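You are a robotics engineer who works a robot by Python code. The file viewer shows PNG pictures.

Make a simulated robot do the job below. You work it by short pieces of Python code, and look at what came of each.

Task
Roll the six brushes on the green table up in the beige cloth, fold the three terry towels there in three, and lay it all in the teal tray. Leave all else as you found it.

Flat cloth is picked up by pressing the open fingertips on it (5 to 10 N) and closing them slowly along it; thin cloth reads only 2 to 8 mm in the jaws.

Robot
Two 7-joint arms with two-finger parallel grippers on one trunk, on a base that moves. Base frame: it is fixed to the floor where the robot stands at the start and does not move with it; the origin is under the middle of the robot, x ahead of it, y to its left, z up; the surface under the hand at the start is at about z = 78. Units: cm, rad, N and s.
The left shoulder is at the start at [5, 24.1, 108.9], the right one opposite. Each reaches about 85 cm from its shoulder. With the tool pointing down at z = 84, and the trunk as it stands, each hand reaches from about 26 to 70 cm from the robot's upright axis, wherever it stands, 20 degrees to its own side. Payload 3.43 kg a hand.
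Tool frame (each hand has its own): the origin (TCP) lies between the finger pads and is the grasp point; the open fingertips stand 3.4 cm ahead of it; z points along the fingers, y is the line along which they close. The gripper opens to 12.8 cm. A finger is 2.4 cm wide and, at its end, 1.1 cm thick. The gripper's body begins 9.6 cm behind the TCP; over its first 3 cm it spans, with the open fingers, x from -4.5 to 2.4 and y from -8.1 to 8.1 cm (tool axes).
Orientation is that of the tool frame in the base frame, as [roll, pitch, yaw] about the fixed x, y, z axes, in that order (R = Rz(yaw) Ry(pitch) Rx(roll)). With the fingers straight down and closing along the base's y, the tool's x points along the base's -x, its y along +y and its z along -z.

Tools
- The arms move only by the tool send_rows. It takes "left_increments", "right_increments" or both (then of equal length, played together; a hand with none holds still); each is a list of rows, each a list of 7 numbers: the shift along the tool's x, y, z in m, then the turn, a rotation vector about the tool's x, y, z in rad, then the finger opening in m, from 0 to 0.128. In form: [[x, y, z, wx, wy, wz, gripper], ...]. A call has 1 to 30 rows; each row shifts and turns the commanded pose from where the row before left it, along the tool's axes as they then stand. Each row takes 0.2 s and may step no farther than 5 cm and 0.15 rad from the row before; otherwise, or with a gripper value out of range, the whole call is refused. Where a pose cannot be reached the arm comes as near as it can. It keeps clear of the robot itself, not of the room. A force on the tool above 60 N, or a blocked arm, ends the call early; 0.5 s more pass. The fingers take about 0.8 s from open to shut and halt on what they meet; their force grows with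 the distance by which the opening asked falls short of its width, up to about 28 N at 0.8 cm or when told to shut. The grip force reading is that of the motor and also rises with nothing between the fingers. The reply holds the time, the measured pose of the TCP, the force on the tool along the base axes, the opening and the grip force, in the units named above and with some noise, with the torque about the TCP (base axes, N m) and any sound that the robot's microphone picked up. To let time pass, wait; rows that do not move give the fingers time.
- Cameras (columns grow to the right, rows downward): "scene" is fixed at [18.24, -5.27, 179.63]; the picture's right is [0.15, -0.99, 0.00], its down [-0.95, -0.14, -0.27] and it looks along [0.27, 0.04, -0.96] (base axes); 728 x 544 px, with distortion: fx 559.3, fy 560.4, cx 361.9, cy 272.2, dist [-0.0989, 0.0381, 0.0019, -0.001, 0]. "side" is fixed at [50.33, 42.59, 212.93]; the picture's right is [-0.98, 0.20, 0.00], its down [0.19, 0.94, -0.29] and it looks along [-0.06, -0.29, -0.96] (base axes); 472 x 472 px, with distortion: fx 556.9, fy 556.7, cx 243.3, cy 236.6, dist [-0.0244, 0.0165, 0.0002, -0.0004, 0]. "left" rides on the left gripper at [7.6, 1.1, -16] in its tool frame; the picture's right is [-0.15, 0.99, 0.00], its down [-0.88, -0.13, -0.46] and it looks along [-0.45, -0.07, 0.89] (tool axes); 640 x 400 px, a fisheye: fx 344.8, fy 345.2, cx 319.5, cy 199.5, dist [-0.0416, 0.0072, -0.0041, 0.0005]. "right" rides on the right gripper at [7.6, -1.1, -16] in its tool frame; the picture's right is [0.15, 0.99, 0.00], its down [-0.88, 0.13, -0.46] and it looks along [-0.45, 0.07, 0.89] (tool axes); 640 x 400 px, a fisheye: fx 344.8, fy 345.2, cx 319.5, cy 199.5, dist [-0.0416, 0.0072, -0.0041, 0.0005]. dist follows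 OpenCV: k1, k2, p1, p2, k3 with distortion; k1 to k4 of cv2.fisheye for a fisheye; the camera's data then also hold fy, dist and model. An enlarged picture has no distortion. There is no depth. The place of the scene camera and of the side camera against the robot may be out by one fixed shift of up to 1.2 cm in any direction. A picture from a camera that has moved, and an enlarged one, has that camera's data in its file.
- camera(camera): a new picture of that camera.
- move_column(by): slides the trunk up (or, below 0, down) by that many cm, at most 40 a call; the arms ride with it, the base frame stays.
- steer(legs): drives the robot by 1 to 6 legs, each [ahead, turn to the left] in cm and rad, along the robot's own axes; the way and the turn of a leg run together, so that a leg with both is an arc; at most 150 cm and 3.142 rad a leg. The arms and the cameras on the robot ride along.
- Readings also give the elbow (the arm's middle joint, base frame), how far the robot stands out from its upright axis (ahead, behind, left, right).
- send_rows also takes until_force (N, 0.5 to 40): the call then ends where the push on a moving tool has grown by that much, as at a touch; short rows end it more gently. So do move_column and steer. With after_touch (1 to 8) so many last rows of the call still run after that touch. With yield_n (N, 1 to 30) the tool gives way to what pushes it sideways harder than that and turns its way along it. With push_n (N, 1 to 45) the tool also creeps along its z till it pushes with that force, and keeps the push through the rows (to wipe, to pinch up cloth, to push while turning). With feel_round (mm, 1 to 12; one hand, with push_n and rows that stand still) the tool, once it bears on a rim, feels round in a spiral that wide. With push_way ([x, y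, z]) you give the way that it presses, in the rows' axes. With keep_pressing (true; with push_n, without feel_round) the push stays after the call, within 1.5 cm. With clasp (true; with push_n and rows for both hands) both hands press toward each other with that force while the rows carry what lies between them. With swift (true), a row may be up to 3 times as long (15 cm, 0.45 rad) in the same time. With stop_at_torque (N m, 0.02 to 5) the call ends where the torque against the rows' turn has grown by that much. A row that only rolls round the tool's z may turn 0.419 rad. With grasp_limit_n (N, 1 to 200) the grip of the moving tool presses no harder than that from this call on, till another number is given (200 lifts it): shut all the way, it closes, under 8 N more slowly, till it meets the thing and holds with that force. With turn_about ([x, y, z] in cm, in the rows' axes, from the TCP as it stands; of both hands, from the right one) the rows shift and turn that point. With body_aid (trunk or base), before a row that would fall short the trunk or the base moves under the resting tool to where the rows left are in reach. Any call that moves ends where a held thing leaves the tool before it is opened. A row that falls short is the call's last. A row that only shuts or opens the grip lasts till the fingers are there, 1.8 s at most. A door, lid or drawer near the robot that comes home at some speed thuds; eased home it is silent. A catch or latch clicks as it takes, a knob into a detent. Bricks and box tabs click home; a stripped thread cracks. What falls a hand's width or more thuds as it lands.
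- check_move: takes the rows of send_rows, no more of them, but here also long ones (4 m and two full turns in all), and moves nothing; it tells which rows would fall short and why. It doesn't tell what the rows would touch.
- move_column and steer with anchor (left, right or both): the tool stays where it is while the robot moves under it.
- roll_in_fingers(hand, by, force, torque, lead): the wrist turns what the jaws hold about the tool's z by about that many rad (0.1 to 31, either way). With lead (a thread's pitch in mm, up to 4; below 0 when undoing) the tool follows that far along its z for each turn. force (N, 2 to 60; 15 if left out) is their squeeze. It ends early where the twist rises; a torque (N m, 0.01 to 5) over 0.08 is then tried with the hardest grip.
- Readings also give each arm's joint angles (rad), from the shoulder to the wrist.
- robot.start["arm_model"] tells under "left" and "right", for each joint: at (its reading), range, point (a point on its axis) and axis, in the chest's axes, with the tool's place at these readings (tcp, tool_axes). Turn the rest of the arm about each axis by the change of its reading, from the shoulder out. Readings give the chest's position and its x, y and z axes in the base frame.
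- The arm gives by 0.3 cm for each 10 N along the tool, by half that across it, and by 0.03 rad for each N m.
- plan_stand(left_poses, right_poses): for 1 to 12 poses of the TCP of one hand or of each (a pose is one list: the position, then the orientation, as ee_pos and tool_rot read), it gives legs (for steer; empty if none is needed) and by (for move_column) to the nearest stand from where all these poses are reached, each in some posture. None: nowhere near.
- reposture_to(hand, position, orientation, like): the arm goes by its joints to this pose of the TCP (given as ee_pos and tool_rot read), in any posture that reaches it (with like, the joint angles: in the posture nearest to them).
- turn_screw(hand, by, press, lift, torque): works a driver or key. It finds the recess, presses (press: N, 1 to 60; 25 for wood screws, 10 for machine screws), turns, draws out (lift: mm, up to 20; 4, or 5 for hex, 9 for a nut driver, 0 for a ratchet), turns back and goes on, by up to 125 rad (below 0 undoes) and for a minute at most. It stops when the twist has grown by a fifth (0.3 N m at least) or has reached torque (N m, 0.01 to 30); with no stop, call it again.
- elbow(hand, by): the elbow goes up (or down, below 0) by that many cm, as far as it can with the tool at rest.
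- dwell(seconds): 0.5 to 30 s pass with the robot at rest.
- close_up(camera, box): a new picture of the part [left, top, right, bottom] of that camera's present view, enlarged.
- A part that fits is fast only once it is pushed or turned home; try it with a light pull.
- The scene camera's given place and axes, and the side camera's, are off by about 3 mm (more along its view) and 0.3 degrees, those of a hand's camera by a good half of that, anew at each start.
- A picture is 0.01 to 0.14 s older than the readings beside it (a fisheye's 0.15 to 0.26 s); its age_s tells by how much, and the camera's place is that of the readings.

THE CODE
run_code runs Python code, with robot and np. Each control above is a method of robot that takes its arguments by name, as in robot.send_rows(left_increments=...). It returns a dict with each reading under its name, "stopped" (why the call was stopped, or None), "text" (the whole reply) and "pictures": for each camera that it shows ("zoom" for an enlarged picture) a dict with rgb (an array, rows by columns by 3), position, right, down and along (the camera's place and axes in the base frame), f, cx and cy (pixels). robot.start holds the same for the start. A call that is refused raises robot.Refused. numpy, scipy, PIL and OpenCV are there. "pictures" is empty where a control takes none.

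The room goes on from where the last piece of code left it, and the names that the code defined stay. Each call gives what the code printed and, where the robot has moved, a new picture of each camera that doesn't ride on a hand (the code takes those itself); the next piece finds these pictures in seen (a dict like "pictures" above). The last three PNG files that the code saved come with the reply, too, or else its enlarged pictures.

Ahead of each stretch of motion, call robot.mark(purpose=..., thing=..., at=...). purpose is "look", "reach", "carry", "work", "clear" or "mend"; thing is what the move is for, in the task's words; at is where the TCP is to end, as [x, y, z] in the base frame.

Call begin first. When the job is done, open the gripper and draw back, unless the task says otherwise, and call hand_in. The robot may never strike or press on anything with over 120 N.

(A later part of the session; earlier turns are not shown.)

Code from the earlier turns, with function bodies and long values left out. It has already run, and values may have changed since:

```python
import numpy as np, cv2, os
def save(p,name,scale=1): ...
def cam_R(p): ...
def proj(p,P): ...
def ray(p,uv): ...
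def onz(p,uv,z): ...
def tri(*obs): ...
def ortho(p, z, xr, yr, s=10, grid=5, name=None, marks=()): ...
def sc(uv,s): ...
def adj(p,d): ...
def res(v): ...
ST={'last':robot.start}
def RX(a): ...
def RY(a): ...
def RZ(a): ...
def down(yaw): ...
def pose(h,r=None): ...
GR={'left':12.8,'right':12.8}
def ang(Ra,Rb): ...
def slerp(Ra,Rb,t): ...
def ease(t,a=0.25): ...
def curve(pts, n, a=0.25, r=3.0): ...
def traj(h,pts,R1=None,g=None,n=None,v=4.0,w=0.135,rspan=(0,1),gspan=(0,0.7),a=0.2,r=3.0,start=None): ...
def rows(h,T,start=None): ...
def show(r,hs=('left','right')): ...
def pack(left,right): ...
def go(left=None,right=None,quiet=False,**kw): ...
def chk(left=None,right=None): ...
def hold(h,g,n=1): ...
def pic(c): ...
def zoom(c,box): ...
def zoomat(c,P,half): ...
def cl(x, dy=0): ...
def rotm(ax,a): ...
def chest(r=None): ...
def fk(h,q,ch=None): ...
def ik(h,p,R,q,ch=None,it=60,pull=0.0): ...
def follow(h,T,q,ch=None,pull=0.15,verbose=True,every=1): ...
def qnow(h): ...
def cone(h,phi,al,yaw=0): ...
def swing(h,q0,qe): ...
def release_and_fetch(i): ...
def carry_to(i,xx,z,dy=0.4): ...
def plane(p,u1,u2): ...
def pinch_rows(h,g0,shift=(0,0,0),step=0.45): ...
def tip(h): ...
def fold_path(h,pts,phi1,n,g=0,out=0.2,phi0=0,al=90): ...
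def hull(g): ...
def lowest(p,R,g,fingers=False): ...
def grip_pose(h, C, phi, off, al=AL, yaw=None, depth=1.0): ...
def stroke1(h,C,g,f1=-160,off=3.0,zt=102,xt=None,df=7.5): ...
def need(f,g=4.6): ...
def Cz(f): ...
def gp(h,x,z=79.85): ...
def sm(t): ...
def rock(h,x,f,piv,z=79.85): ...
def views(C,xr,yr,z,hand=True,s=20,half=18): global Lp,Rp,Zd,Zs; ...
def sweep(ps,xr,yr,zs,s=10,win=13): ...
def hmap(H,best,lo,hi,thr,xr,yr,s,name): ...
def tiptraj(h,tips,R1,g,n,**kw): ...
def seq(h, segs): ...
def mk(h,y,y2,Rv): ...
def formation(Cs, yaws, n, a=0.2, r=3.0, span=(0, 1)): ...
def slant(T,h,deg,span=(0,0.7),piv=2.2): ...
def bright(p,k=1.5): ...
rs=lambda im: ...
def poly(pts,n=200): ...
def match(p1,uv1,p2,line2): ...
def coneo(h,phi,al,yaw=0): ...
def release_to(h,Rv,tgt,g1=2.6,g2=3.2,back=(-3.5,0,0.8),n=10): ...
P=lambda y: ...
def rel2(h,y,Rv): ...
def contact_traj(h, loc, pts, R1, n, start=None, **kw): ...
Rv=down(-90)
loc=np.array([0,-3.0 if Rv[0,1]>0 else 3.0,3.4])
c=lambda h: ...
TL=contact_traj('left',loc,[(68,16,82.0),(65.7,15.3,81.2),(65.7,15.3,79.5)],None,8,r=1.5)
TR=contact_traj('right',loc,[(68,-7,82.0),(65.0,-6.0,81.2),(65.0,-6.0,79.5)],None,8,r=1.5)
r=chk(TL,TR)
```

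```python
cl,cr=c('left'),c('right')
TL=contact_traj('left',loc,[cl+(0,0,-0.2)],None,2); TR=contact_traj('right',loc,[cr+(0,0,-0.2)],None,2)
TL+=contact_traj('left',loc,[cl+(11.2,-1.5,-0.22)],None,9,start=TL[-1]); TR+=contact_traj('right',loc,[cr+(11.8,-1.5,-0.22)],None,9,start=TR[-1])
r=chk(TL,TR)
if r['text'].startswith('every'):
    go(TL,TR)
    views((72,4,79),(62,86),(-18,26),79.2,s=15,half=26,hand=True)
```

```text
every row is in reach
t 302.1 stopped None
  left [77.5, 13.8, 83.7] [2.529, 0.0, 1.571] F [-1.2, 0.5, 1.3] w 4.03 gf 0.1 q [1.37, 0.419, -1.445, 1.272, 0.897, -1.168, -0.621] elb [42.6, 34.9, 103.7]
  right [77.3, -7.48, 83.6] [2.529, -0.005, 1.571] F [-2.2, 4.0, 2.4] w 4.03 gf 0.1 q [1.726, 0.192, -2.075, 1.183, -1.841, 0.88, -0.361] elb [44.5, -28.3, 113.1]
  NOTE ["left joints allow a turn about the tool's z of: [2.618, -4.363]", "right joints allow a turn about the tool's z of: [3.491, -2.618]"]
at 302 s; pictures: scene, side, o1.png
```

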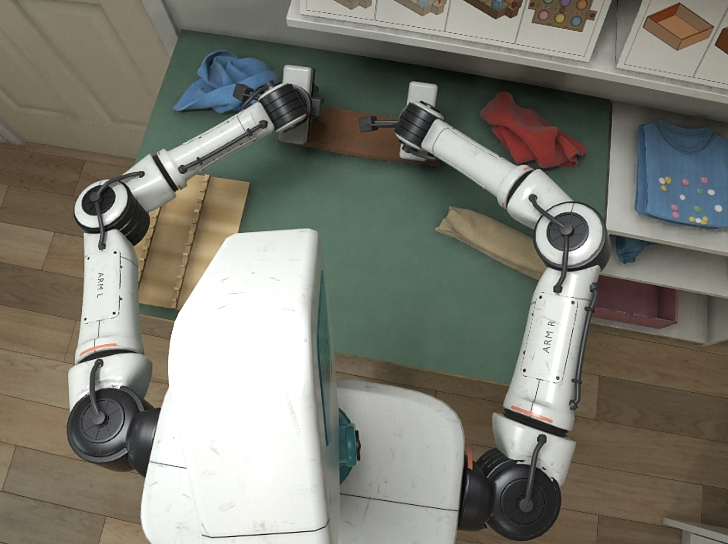

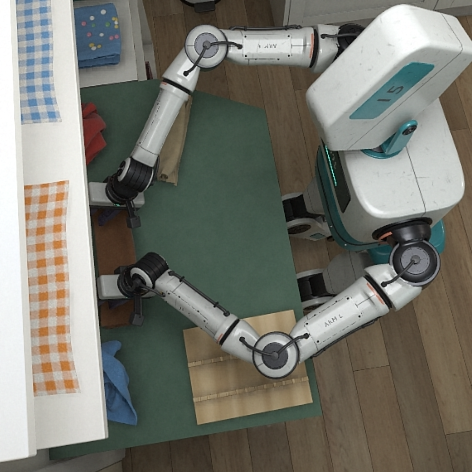

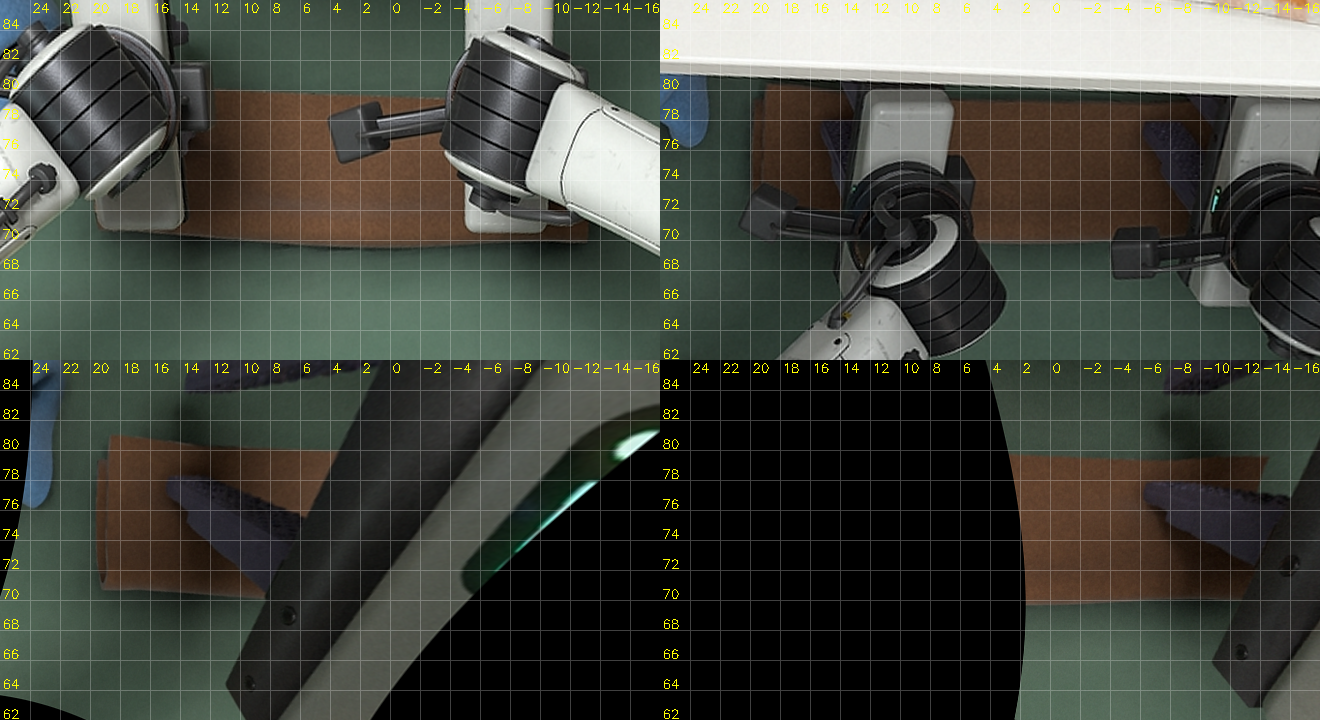

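```python
b1=zoomat('scene',(77,40,80),7); b2=zoomat('side',(77,40,80),7); b3=zoomat('left',(77,40,80),9)
save(np.hstack([rs(bright(b1,1.1)),rs(bright(b2,1.2))]),'z1.png',1); save(bright(b3,1.2),'z2.png',1.3)
r1=zoomat('scene',(78,-38,80),7); r2=zoomat('side',(77,-34,80),10)
save(np.hstack([rs(bright(r1,1.5)),rs(bright(r2,1.6))]),'z3.png',1)
```

```text
Traceback (most recent call last):
  File "code107", line 1, in <module>
    b1=zoomat('scene',(77,40,80),7); b2=zoomat('side',(77,40,80),7); b3=zoomat('left',(77,40,80),9)
                                                                        ~~~~~~^^^^^^^^^^^^^^^^^^^^^
  File "code7", line 76, in zoomat
    return zoom(c,[max(0,uv[0]-k),max(0,uv[1]-k),min(W,uv[0]+k),min(H,uv[1]+k)])
  File "code7", line 70, in zoom
    p=robot.close_up(camera=c,box=[int(b) for b in box])['pictures']['zoom']
      ~~~~~~~~~~~~~~^^^^^^^^^^^^^^^^^^^^^^^^^^^^^^^^^^^^
Refused: -75 is not a number from 0 to 400
at 302 s; pictures: 525_zoom.png, 526_zoom.png
```

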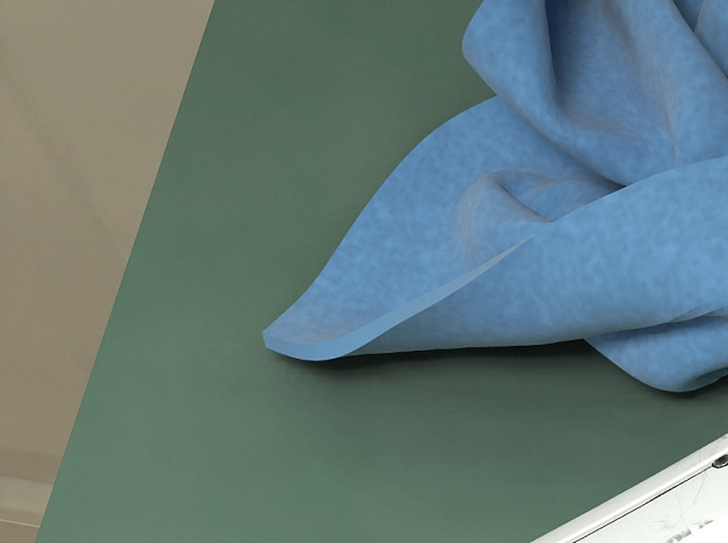

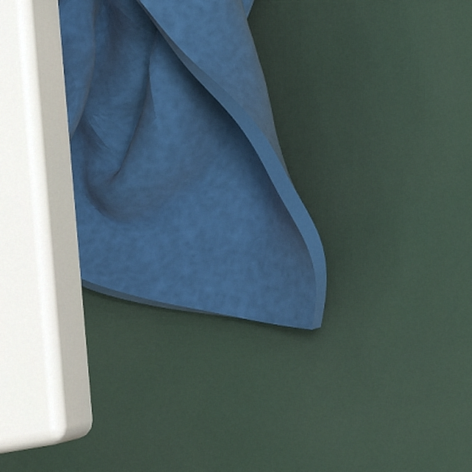

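```python
print('tip',tri((b1,(264,338)),(b2,(318,328))))
l2=[(318,328),(321,290),(315,240),(292,198),(255,135),(205,80),(160,25),(140,0)]
for uv in [(290,350),(320,352),(355,340),(400,312),(460,280),(530,238)]: print('raised edge',uv,match(b1,uv,b2,l2))
l3=[(316,328),(240,318),(160,306),(85,285)]
for uv in [(290,305),(320,272),(360,210),(400,162)]: print('flat edge',uv,match(b1,uv,b2,l3))
r1=zoomat('scene',(78,-38,80),7); r2=zoomat('side',(77,-34,80),10)
save(np.hstack([rs(bright(r1,1.5)),rs(bright(r2,1.6))]),'z3.png',1)
```

```text
tip (array([75.38, 42.74, 79.05]), array([0.09, 0.09]))
raised edge (290, 350) (array([75.02, 41.79, 79.41]), np.float64(0.01))
raised edge (320, 352) (array([74.98, 40.95, 79.58]), np.float64(0.0))
raised edge (355, 340) (array([75.08, 39.88, 80.19]), np.float64(0.01))
raised edge (400, 312) (array([75.46, 38.51, 81.17]), np.float64(0.0))
raised edge (460, 280) (array([76.12, 36.94, 81.89]), np.float64(0.02))
raised edge (530, 238) (array([77.14, 35.2 , 82.55]), np.float64(0.01))
flat edge (290, 305) (array([76.62, 42.38, 78.81]), np.float64(0.0))
flat edge (320, 272) (array([77.84, 41.99, 78.52]), np.float64(0.01))
flat edge (360, 210) (array([79.68, 41.34, 78.65]), np.float64(0.0))
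flat edge (400, 162) (array([81.16, 40.62, 78.72]), np.float64(0.01))
at 302 s; pictures: z3.png
```

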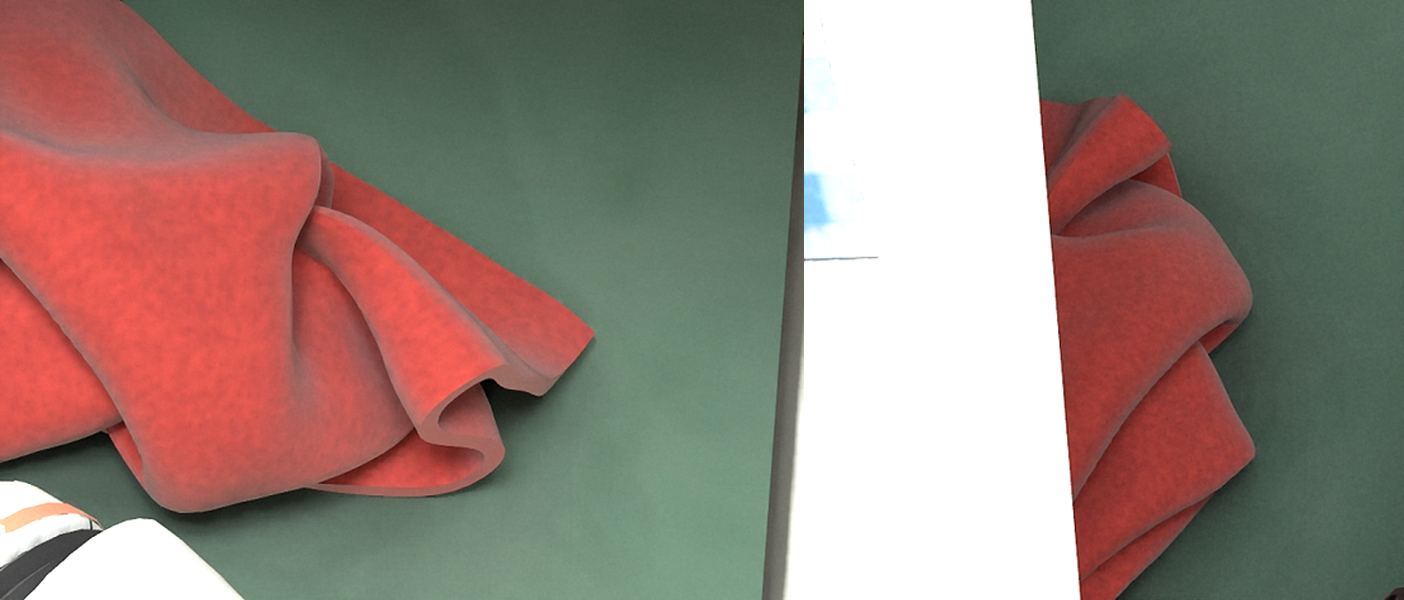

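```python
def spin_traj(h,tips,Rend,g,n,turn,rspan=(0.1,0.9),tspan=(0.1,0.85),**kw):
    # like seq, but with an extra roll of 'turn' degrees about the tool's z on the way
    R1=Rend@RZ(-turn); p,R=pose(h)
    T=traj(h,tips,R1,g,n=n,start=(p+3.4*R[:,2],R,GR[h]),rspan=rspan,**kw); out=[]
    u=ease(np.arange(1,n+1)/n,kw.get('a',0.2))
    for (q,Rq,gg),t in zip(T,u):
        s=np.clip((t-tspan[0])/(tspan[1]-tspan[0]),0,1); Rq=Rq@RZ(turn*s); out.append((q-3.4*Rq[:,2],Rq,gg))
    return out
RA=cone('left',-20,72,8); tA=np.array([75.55,40.2,79.1]); zA=RA[:,2]
print(RA.round(2))
for sy in (-1,1):
    print([np.round(tA+RA@np.array([sx*1.2,sy*yy,0]),2) for sx in (-1,1) for yy in (1.1,2.2)])
TL=spin_traj('left',[(75,14.5,85),(69,26,89),tA-7*zA,tA-3*zA],RA,2.2,28,-180,tspan=(0.0,0.97),r=5,a=0.1)
TR=seq('right',[dict(tips=[(74,-8,84.5),(58,-14,92),(47,-16.5,95)],R=cone('right',0,5,-15),g=4,n=28,rspan=(0.15,1),r=6)])
print(max(ang(TL[i][1],TL[i+1][1]) for i in range(27)))
follow('left',TL,qnow('left'),every=4); follow('right',TR,qnow('right'),every=6)
r=chk(TL,TR)
```

```text
[[ 0.03 -0.93  0.37]
 [-0.96 -0.13 -0.26]
 [ 0.29 -0.34 -0.89]]
[array([76.54, 41.49, 79.13]), array([77.56, 41.64, 79.5 ]), array([76.61, 39.2 , 79.82]), array([77.63, 39.34, 80.2 ])]
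[array([74.49, 41.2 , 78.38]), array([73.47, 41.06, 78.  ]), array([74.56, 38.91, 79.07]), array([73.54, 38.76, 78.7 ])]
0.13772454748821072
0 [77.3 13.8 83.9] [ 1.36  0.42 -1.42  1.28  0.88 -1.19 -0.61] err 0.00 0.000 margin 0.82 elb [ 42.  35. 103.] wr [ 64.  14. 103.]
4 [73.6 15.  87.2] [ 1.35  0.53 -1.32  1.51  0.89 -1.32 -0.13] err 0.00 0.000 margin 0.69 elb [ 41.  38. 104.] wr [ 60.  15. 107.]
8 [70.6 19.8 89.7] [ 1.38  0.72 -1.29  1.65  1.05 -1.33  0.34] err 0.00 0.000 margin 0.68 elb [ 38.  43. 105.] wr [ 58.  21. 110.]
12 [68.4 25.4 91.2] [ 1.41  0.9  -1.27  1.7   1.22 -1.3   0.74] err 0.00 0.000 margin 0.70 elb [ 34.  47. 106.] wr [ 57.  28. 112.]
16 [68.7 31.5 90.9] [ 1.39  1.   -1.24  1.57  1.38 -1.27  1.04] err 0.00 0.000 margin 0.74 elb [ 32.  49. 107.] wr [ 58.  35. 112.]
20 [70.3 37.5 89.6] [ 1.35  1.   -1.19  1.33  1.51 -1.27  1.3 ] err 0.00 0.000 margin 0.74 elb [ 32.  49. 106.] wr [ 61.  43. 111.]
24 [72.3 42.4 87. ] [ 1.32  0.92 -1.14  1.    1.58 -1.3   1.56] err 0.00 0.000 margin 0.71 elb [ 34.  48. 105.] wr [ 64.  49. 108.]
27 [73.2 41.9 84.8] [ 1.28  0.87 -1.1   0.95  1.54 -1.27  1.64] err 0.00 0.000 margin 0.74 elb [ 35.  47. 104.] wr [ 65.  48. 106.]
0 [77.2 -7.5 83.7] [ 1.63  0.24 -1.9   1.19 -1.97  0.98 -0.4 ] err 0.00 0.000 margin 0.64 elb [ 44. -30. 111.] wr [ 64.  -8. 103.]
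6 [71.6 -8.6 87.3] [ 1.63  0.44 -1.73  1.54 -2.06  1.13 -0.31] err 0.00 0.000 margin 0.80 elb [ 43. -36. 111.] wr [ 58. -10. 107.]
12 [ 63.6 -12.9  91.2] [ 1.44  0.93 -1.43  1.91 -1.78  0.92 -0.47] err 0.00 0.000 margin 0.61 elb [ 34. -48. 107.] wr [ 53. -24. 109.]
18 [ 55.3 -16.9  93.9] [ 1.07  1.32 -1.14  2.05 -1.05  0.67 -1.03] err 0.00 0.000 margin 0.47 elb [ 23. -54. 105.] wr [ 47. -36. 105.]
24 [ 47.3 -19.5  95.1] [ 0.61  1.57 -0.99  2.09 -0.05  0.74 -1.92] err 0.00 0.000 margin 0.43 elb [ 16. -55. 108.] wr [ 41. -42.  99.]
27 [ 46.1 -19.8  95.3] [ 0.57  1.59 -1.    2.09  0.06  0.8  -2.03] err 0.00 0.000 margin 0.42 elb [ 15. -55. 109.] wr [ 40. -42.  97.]
every row is in reach
at 302 s; pictures: scene, side
```

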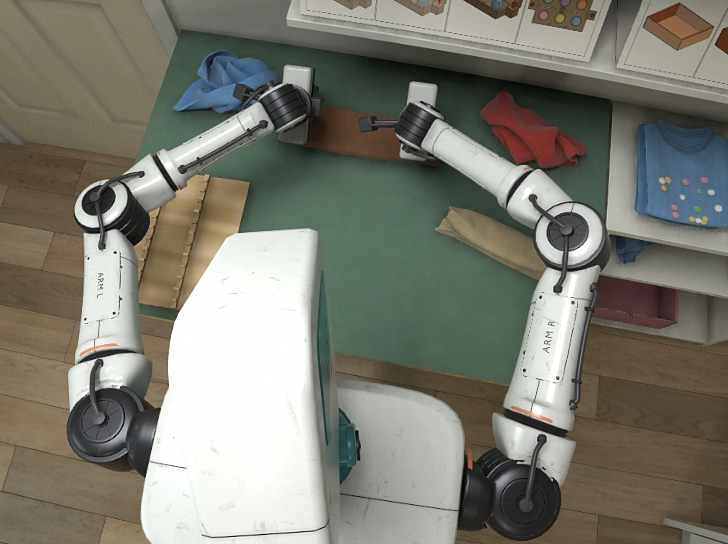

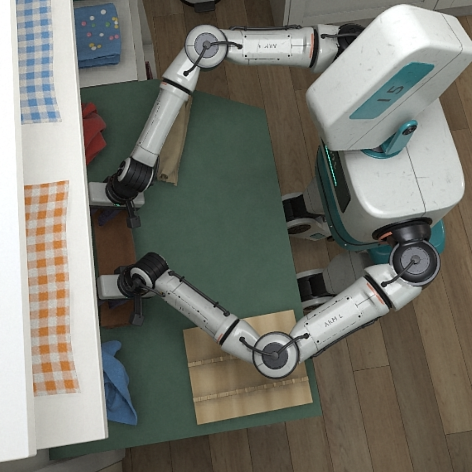

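```python
robot.mark(purpose='reach',thing='blue towel (corner)',at=list(np.round(tA-3.4*zA,1)))
go(TL,TR)
Zl=zoomat('left',(75.5,40,80),6); Zs=zoomat('scene',(76,40,80),8)
im=bright(Zl,1.2).copy()
for P in [(75.38,42.74,79.05),(74.98,40.95,79.58),(75.46,38.51,81.17),(77.84,41.99,78.52)]:
    cv2.circle(im,tuple(int(v) for v in proj(Zl,np.array(P))),4,(255,0,0),1)
for sy in (-1,1):
    pts=[proj(Zl,tA+RA@np.array([sx*1.2,sy*yy,0])) for sx,yy in [(-1,1.1),(1,1.1),(1,2.2),(-1,2.2)]]
    cv2.polylines(im,[np.array(pts).astype(np.int32)],True,(255,255,0),1)
save(im,'zl.png',1.3); save(Zs,'zs.png',1.2); save(zoomat('scene',(75,3,79),20),'z1.png',1.3)
```

```text
t 308.2 stopped None
  left [73.3, 41.89, 84.66] [-2.773, -0.297, -1.538] F [-1.3, 1.5, 1.6] w 2.1 gf 0.0 q [1.164, 0.822, -0.843, 0.946, 1.374, -1.354, 1.635] elb [34.9, 45.8, 101.7]
  right [46.24, -19.97, 95.28] [-3.133, -1.487, 1.3] F [1.0, 6.0, -2.2] w 4.03 gf 0.0 q [1.276, 1.587, -1.705, 2.08, 0.038, 0.806, -2.011] elb [15.3, -55.1, 108.6]
  NOTE ["left joints allow a turn about the tool's z of: [4.538, -1.396]", "right joints allow a turn about the tool's z of: [4.887, -0.873]"]
at 308 s; pictures: scene, side, zl.png, zs.png, z1.png
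```

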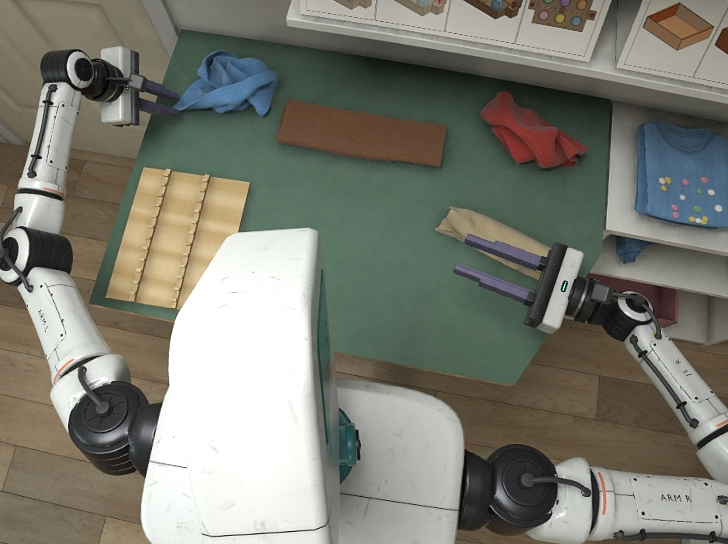

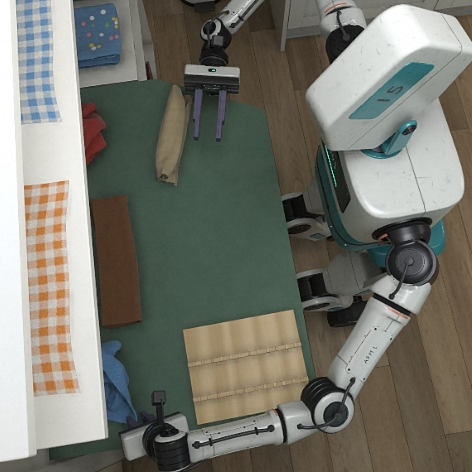

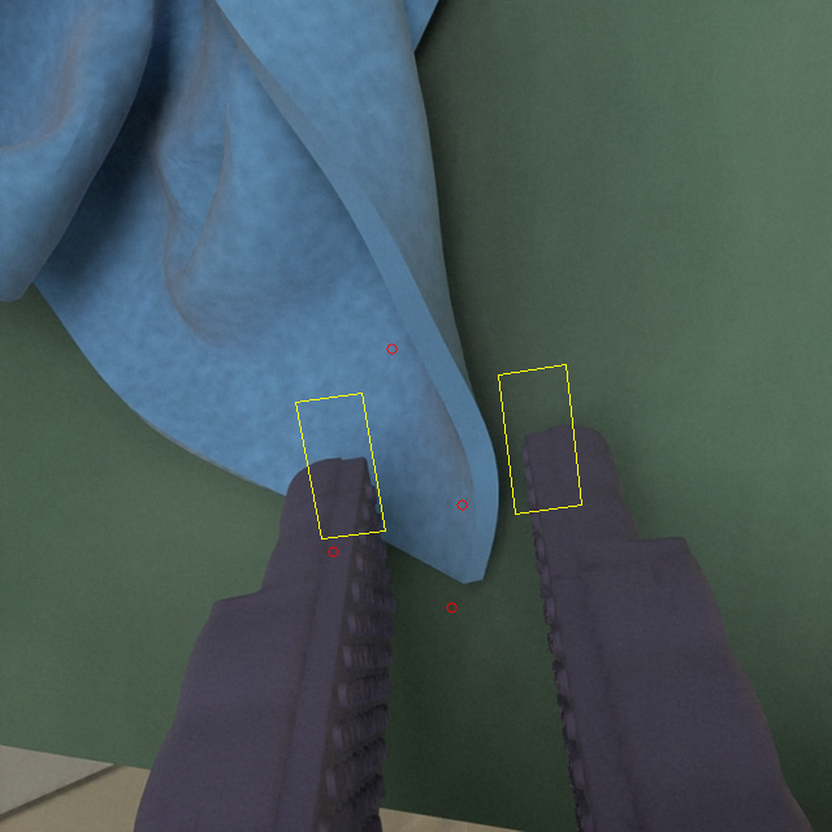

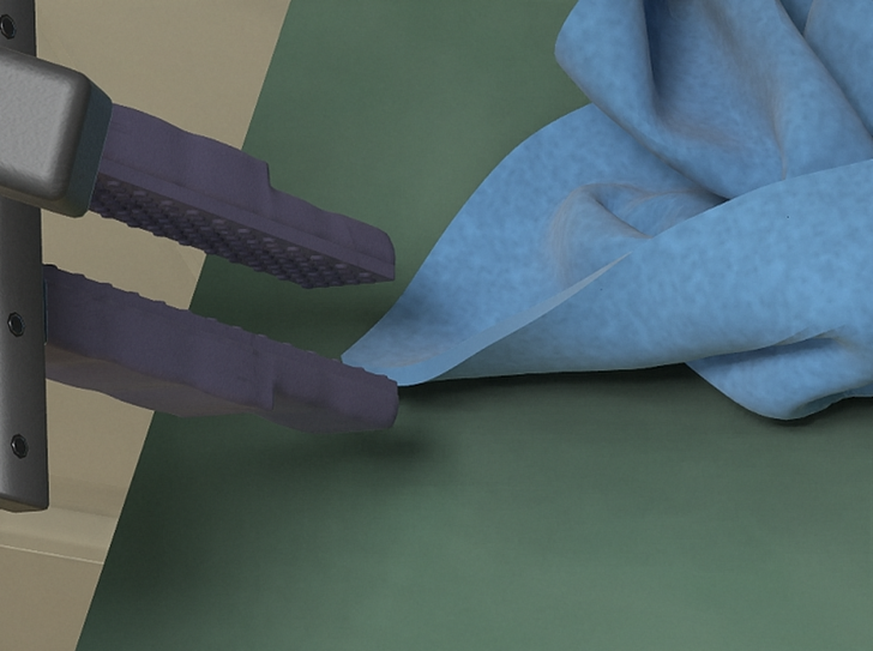

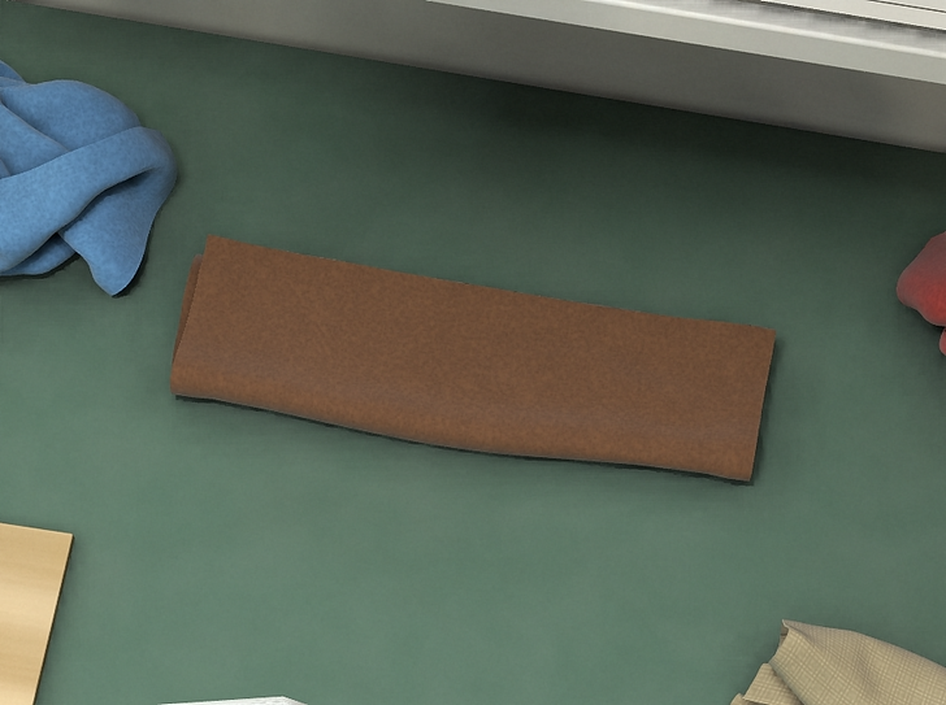

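```python
tA2=tA+np.array([-0.15,0.15,0.05])
TL=seq('left',[dict(tips=[tA2],R=RA,g=2.2,n=4)])
go(TL)
p,R=pose('left'); s=R[:,1]*0.85
go([(p+s*0.4,R,1.5),(p+s*0.8,R,0),(p+s,R,0),(p+s,R,0)])
Zl=zoomat('left',(75.5,40,80),6); save(bright(Zl,1.2),'zl.png',1.2)
```

```text
t 309.3 stopped None
  left [74.16, 41.18, 82.16] [-2.773, -0.297, -1.548] F [-0.5, 1.4, 2.4] w 2.1 gf 0.0 q [1.143, 0.773, -0.846, 0.88, 1.361, -1.309, 1.593] elb [35.6, 44.7, 100.9]
  NOTE ["left joints allow a turn about the tool's z of: [4.538, -1.396]"]
t 310.2 stopped None
  left [73.46, 41.07, 82.06] [-2.77, -0.295, -1.548] F [0.7, 1.1, 4.5] w 0.24 gf 27.8 q [1.117, 0.801, -0.84, 0.939, 1.367, -1.306, 1.621] elb [34.9, 45.4, 100.6]
  NOTE ["left joints allow a turn about the tool's z of: [4.538, -1.396]"]
at 310 s; pictures: scene, side, zl.png
```

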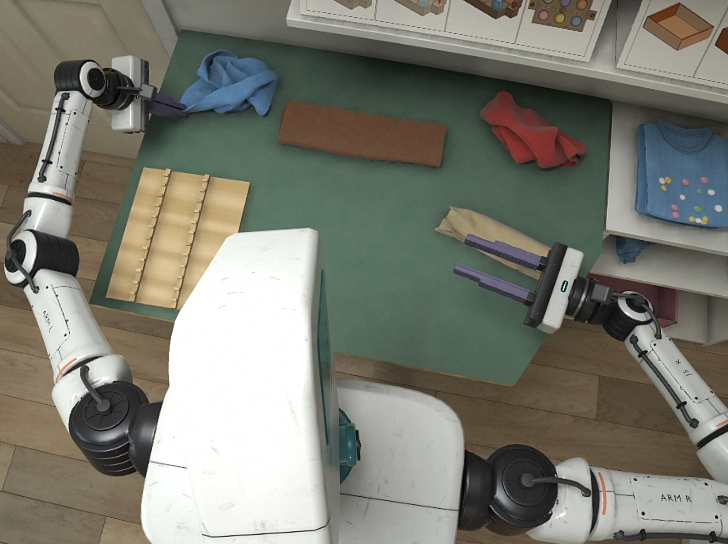

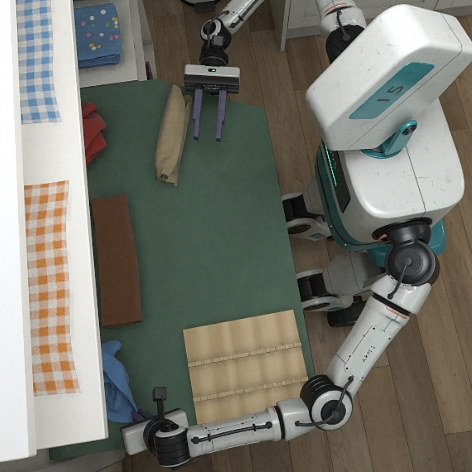

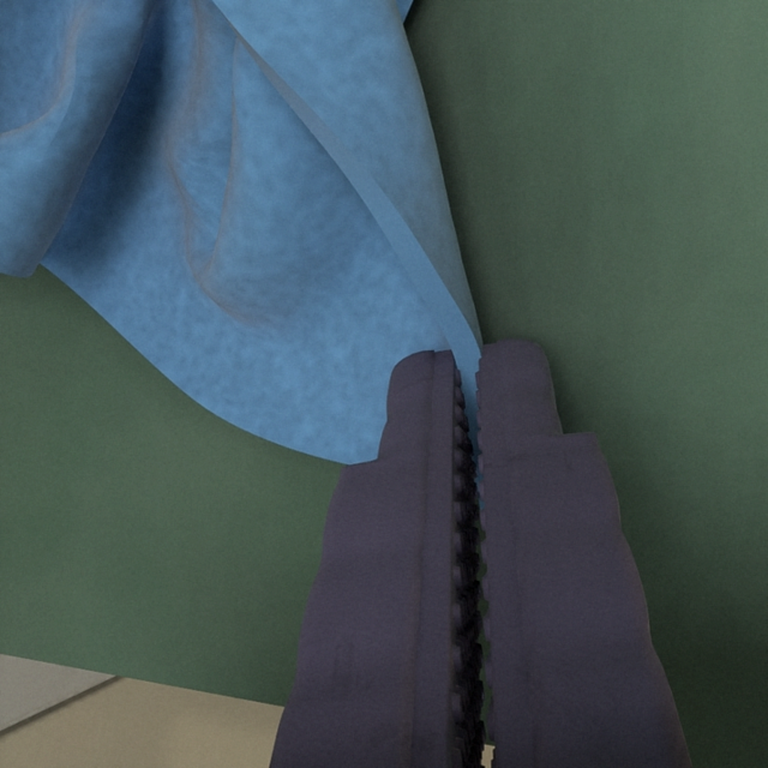

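```python
RH=RZ(55)@cone('left',0,62)@RZ(190)
T1=seq('left',[dict(tips=[(72,39,92),(62,36,113),(57,31,124.5)],R=cone('left',-15,65,10)@RZ(25),g=0,n=18,r=8,rspan=(0.3,1))])
q,_=follow('left',T1,qnow('left'),every=4)
r=chk(T1)
if r['text'].startswith('every'):
    robot.mark(purpose='work',thing='blue towel (let it hang from a corner)',at=[51,5,124])
    go(T1)
    Lp=pic('left'); Rp=pic('right'); save(np.vstack([Lp['rgb'],Rp['rgb']]),'h.png',1.5)
    T2=spin_traj('left',[(53,18,125),(52,4,121.5)],RH,0,20,165,rspan=(0,1),tspan=(0,1),r=8,a=0.3)
    print(max(ang(T2[i][1],T2[i+1][1]) for i in range(19)))
    follow('left',T2,qnow('left'),every=4)
```

```text
0 [73.4 41.  82.5] [ 1.13  0.81 -0.86  0.95  1.38 -1.31  1.63] err 0.00 0.000 margin 0.70 elb [ 35.  46. 101.] wr [ 65.  47. 104.]
4 [71.  40.  92.9] [ 1.33  0.94 -0.98  1.15  1.49 -1.45  1.8 ] err 0.00 0.000 margin 0.56 elb [ 33.  48. 106.] wr [ 62.  46. 114.]
8 [ 65.8  38.5 105.6] [ 1.72  1.04 -1.22  1.28  1.71 -1.62  1.83] err 0.00 0.000 margin 0.39 elb [ 31.  50. 113.] wr [ 57.  46. 127.]
12 [ 60.1  36.1 118. ] [ 2.14  0.99 -1.44  1.22  1.92 -1.81  1.78] err 0.00 0.000 margin 0.20 elb [ 29.  49. 120.] wr [ 52.  44. 139.]
16 [ 56.1  32.5 127.1] [ 2.38  0.84 -1.52  1.05  2.06 -1.94  1.74] err 0.00 0.000 margin 0.06 elb [ 29.  46. 125.] wr [ 49.  41. 148.]
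17 [ 56.   32.3 127.5] [ 2.39  0.83 -1.53  1.04  2.07 -1.95  1.74] err 0.00 0.000 margin 0.06 elb [ 29.  46. 126.] wr [ 49.  41. 148.]
every row is in reach
t 314.3 stopped None
  left [56.14, 32.27, 127.44] [-2.718, -0.264, -1.948] F [-0.7, 1.6, 0.5] w 0.24 gf 27.8 q [2.332, 0.815, -1.426, 1.028, 2.005, -1.991, 1.751] elb [30.2, 45.3, 125.2]
  NOTE ["left joints allow a turn about the tool's z of: [4.712, -1.222]"]
0.14830163183957815
0 [ 56.1  32.1 127.4] [ 2.37  0.82 -1.5   1.03  2.05 -1.96  1.73] err 0.00 0.000 margin 0.04 elb [ 30.  45. 126.] wr [ 49.  41. 148.]
4 [ 54.8  28.3 127.6] [ 2.39  0.82 -1.49  1.18  2.08 -1.91  1.58] err 0.00 0.000 margin 0.10 elb [ 29.  45. 126.] wr [ 47.  37. 148.]
8 [ 52.6  20.7 127.6] [ 2.37  0.76 -1.41  1.38  2.09 -1.84  1.25] err 0.00 0.000 margin 0.17 elb [ 30.  44. 127.] wr [ 44.  29. 148.]
12 [ 51.3  12.8 126.4] [ 2.35  0.63 -1.36  1.49  2.05 -1.76  0.88] err 0.00 0.000 margin 0.25 elb [ 32.  41. 128.] wr [ 43.  20. 147.]
16 [ 50.8   6.4 124.9] [ 2.34  0.49 -1.35  1.51  2.01 -1.71  0.54] err 0.00 0.000 margin 0.30 elb [ 34.  37. 129.] wr [ 42.  13. 146.]
19 [ 50.7   4.9 124.5] [ 2.34  0.45 -1.35  1.51  2.   -1.69  0.46] err 0.00 0.000 margin 0.31 elb [ 34.  36. 130.] wr [ 42.  11. 145.]
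at 315 s; pictures: scene, side, h.png
```

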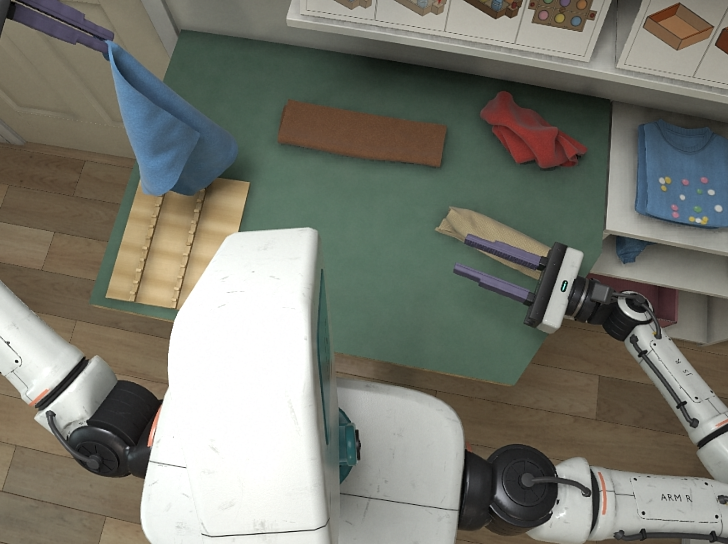

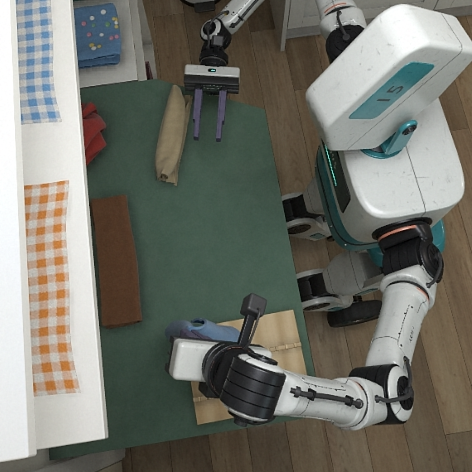

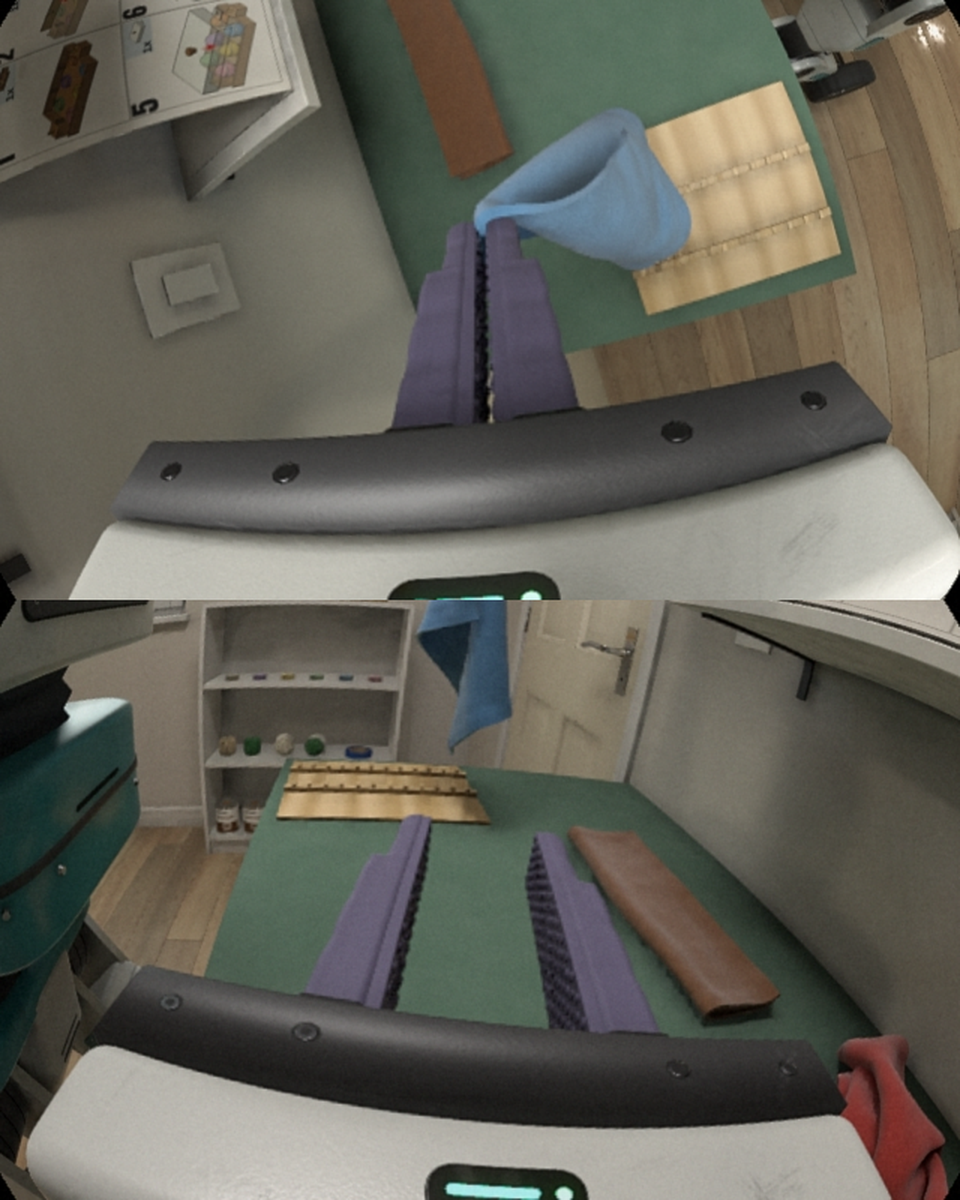

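```python
Zs=zoomat('scene',(55,30,103),20); Zr=zoom('right',[250,0,370,120]); Zl=zoom('left',[300,40,480,220]); Zd=zoomat('side',(56,28,100),14)
save(Zs,'zs.png',1.4); save(np.hstack([bright(Zr,1.5),bright(Zl,1.0)]),'zr.png',1.2); save(Zd,'zd.png',1.6)
```

```text
at 319 s; pictures: zs.png, zr.png, zd.png
```

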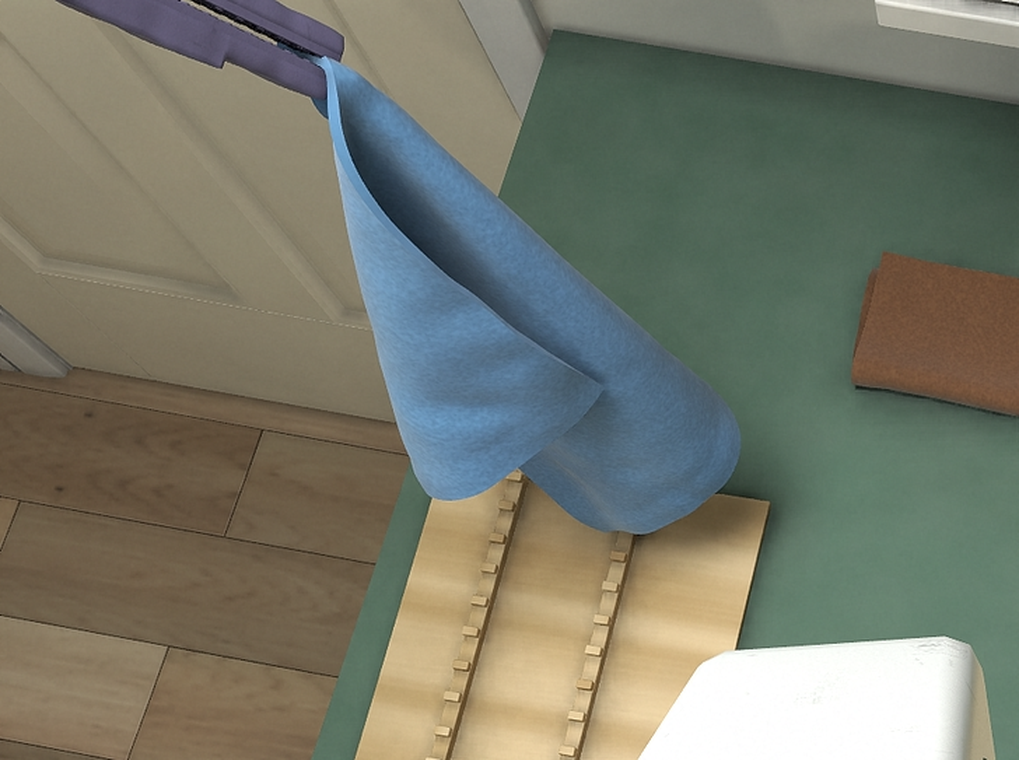

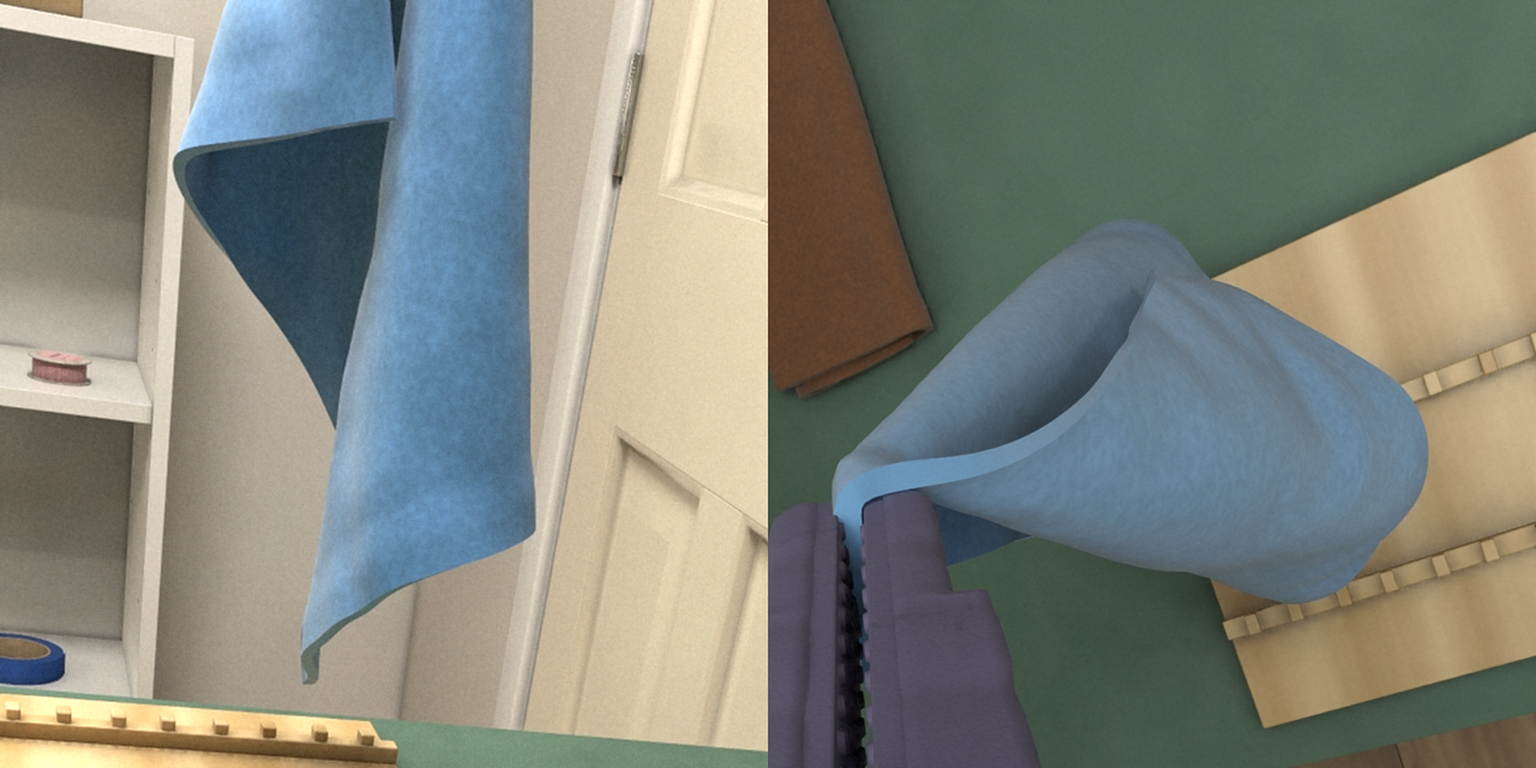

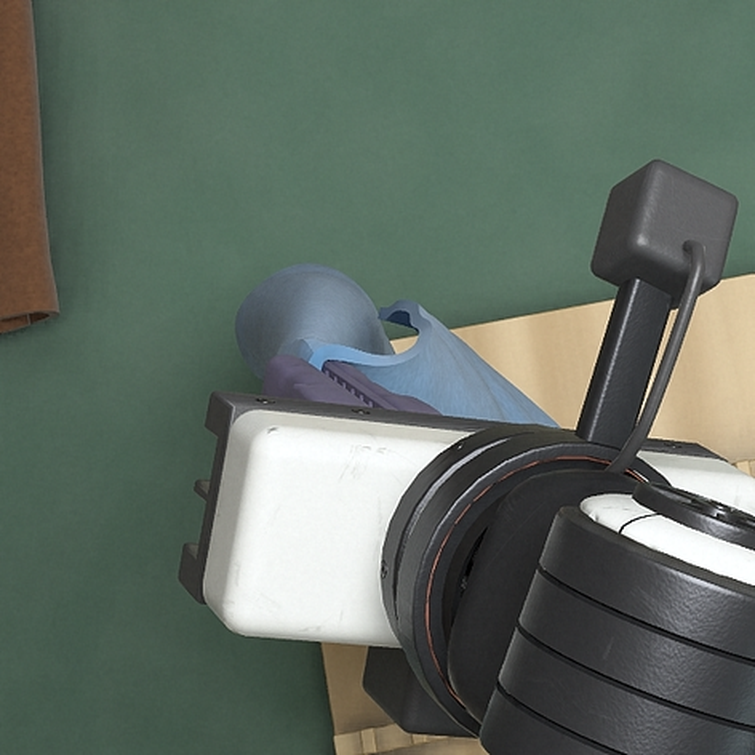

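```python
RH=RZ(15)@coneo('left',0,60)
T2=spin_traj('left',[(53,18,125),(51,4,122)],RH,0,22,155,rspan=(0,1),tspan=(0,1),r=8,a=0.25)
print(max(ang(T2[i][1],T2[i+1][1]) for i in range(21)))
r=chk(T2)
if r['text'].startswith('every'):
    go(T2); ST['last']=robot.dwell(seconds=1.5)
    Zr=zoom('right',[200,0,420,240]); Zs=zoomat('scene',(50,0,102),17); Zl=zoomat('left',(50,4,100),16)
    save(bright(Zr,1.5),'zr.png',1.4); save(Zs,'zs.png',1.5); save(Zl,'zl.png',1.2)
```

```text
0.15259291236893238
every row is in reach
Traceback (most recent call last):
  File "code114", line 6, in <module>
    go(T2); ST['last']=robot.dwell(seconds=1.5)
    ~~^^^^
  File "code7", line 57, in go
    r=robot.send_rows(**pack(left,right),**kw); ST['last']=r
Refused: row 7 steps farther than a row can; nothing moved
at 323 s; pictures: scene, side
```

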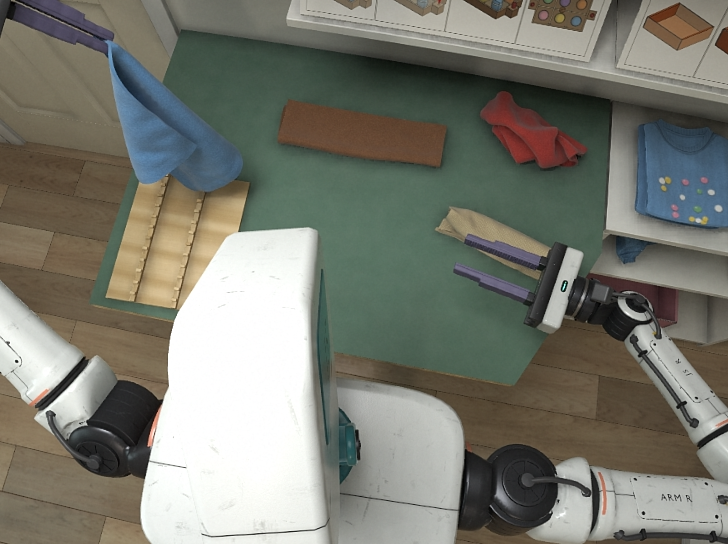

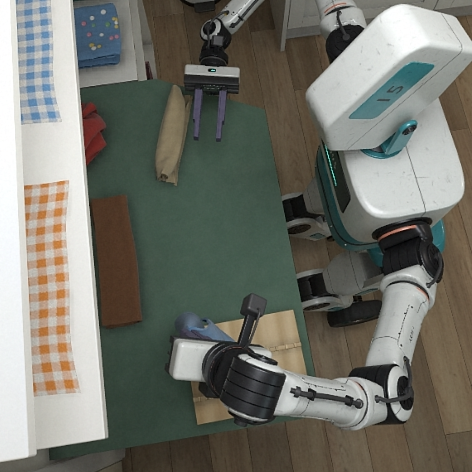

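```python
T2=spin_traj('left',[(53,18,125),(51,4,122)],RH,0,24,155,rspan=(0,1),tspan=(0,1),r=8,a=0.25)
r=chk(T2)
if r['text'].startswith('every'):
    go(T2); ST['last']=robot.dwell(seconds=1.5)
    Zr=zoom('right',[200,0,420,240]); Zs=zoomat('scene',(50,0,102),17); Zl=zoomat('left',(50,4,100),16)
    save(bright(Zr,1.5),'zr.png',1.4); save(Zs,'zs.png',1.5); save(Zl,'zl.png',1.2)
```

```text
every row is in reach
t 328.9 stopped None
  left [50.56, 5.63, 124.97] [-3.142, 0.527, 1.836] F [-0.3, 0.6, -0.4] w 0.24 gf 28.4 q [2.115, 0.478, -1.124, 1.375, 2.098, -1.77, -0.086] elb [37.7, 36.8, 124.8]
  NOTE ["left joints allow a turn about the tool's z of: [2.967, -3.491]"]
at 332 s; pictures: scene, side, zr.png, zs.png, zl.png
```

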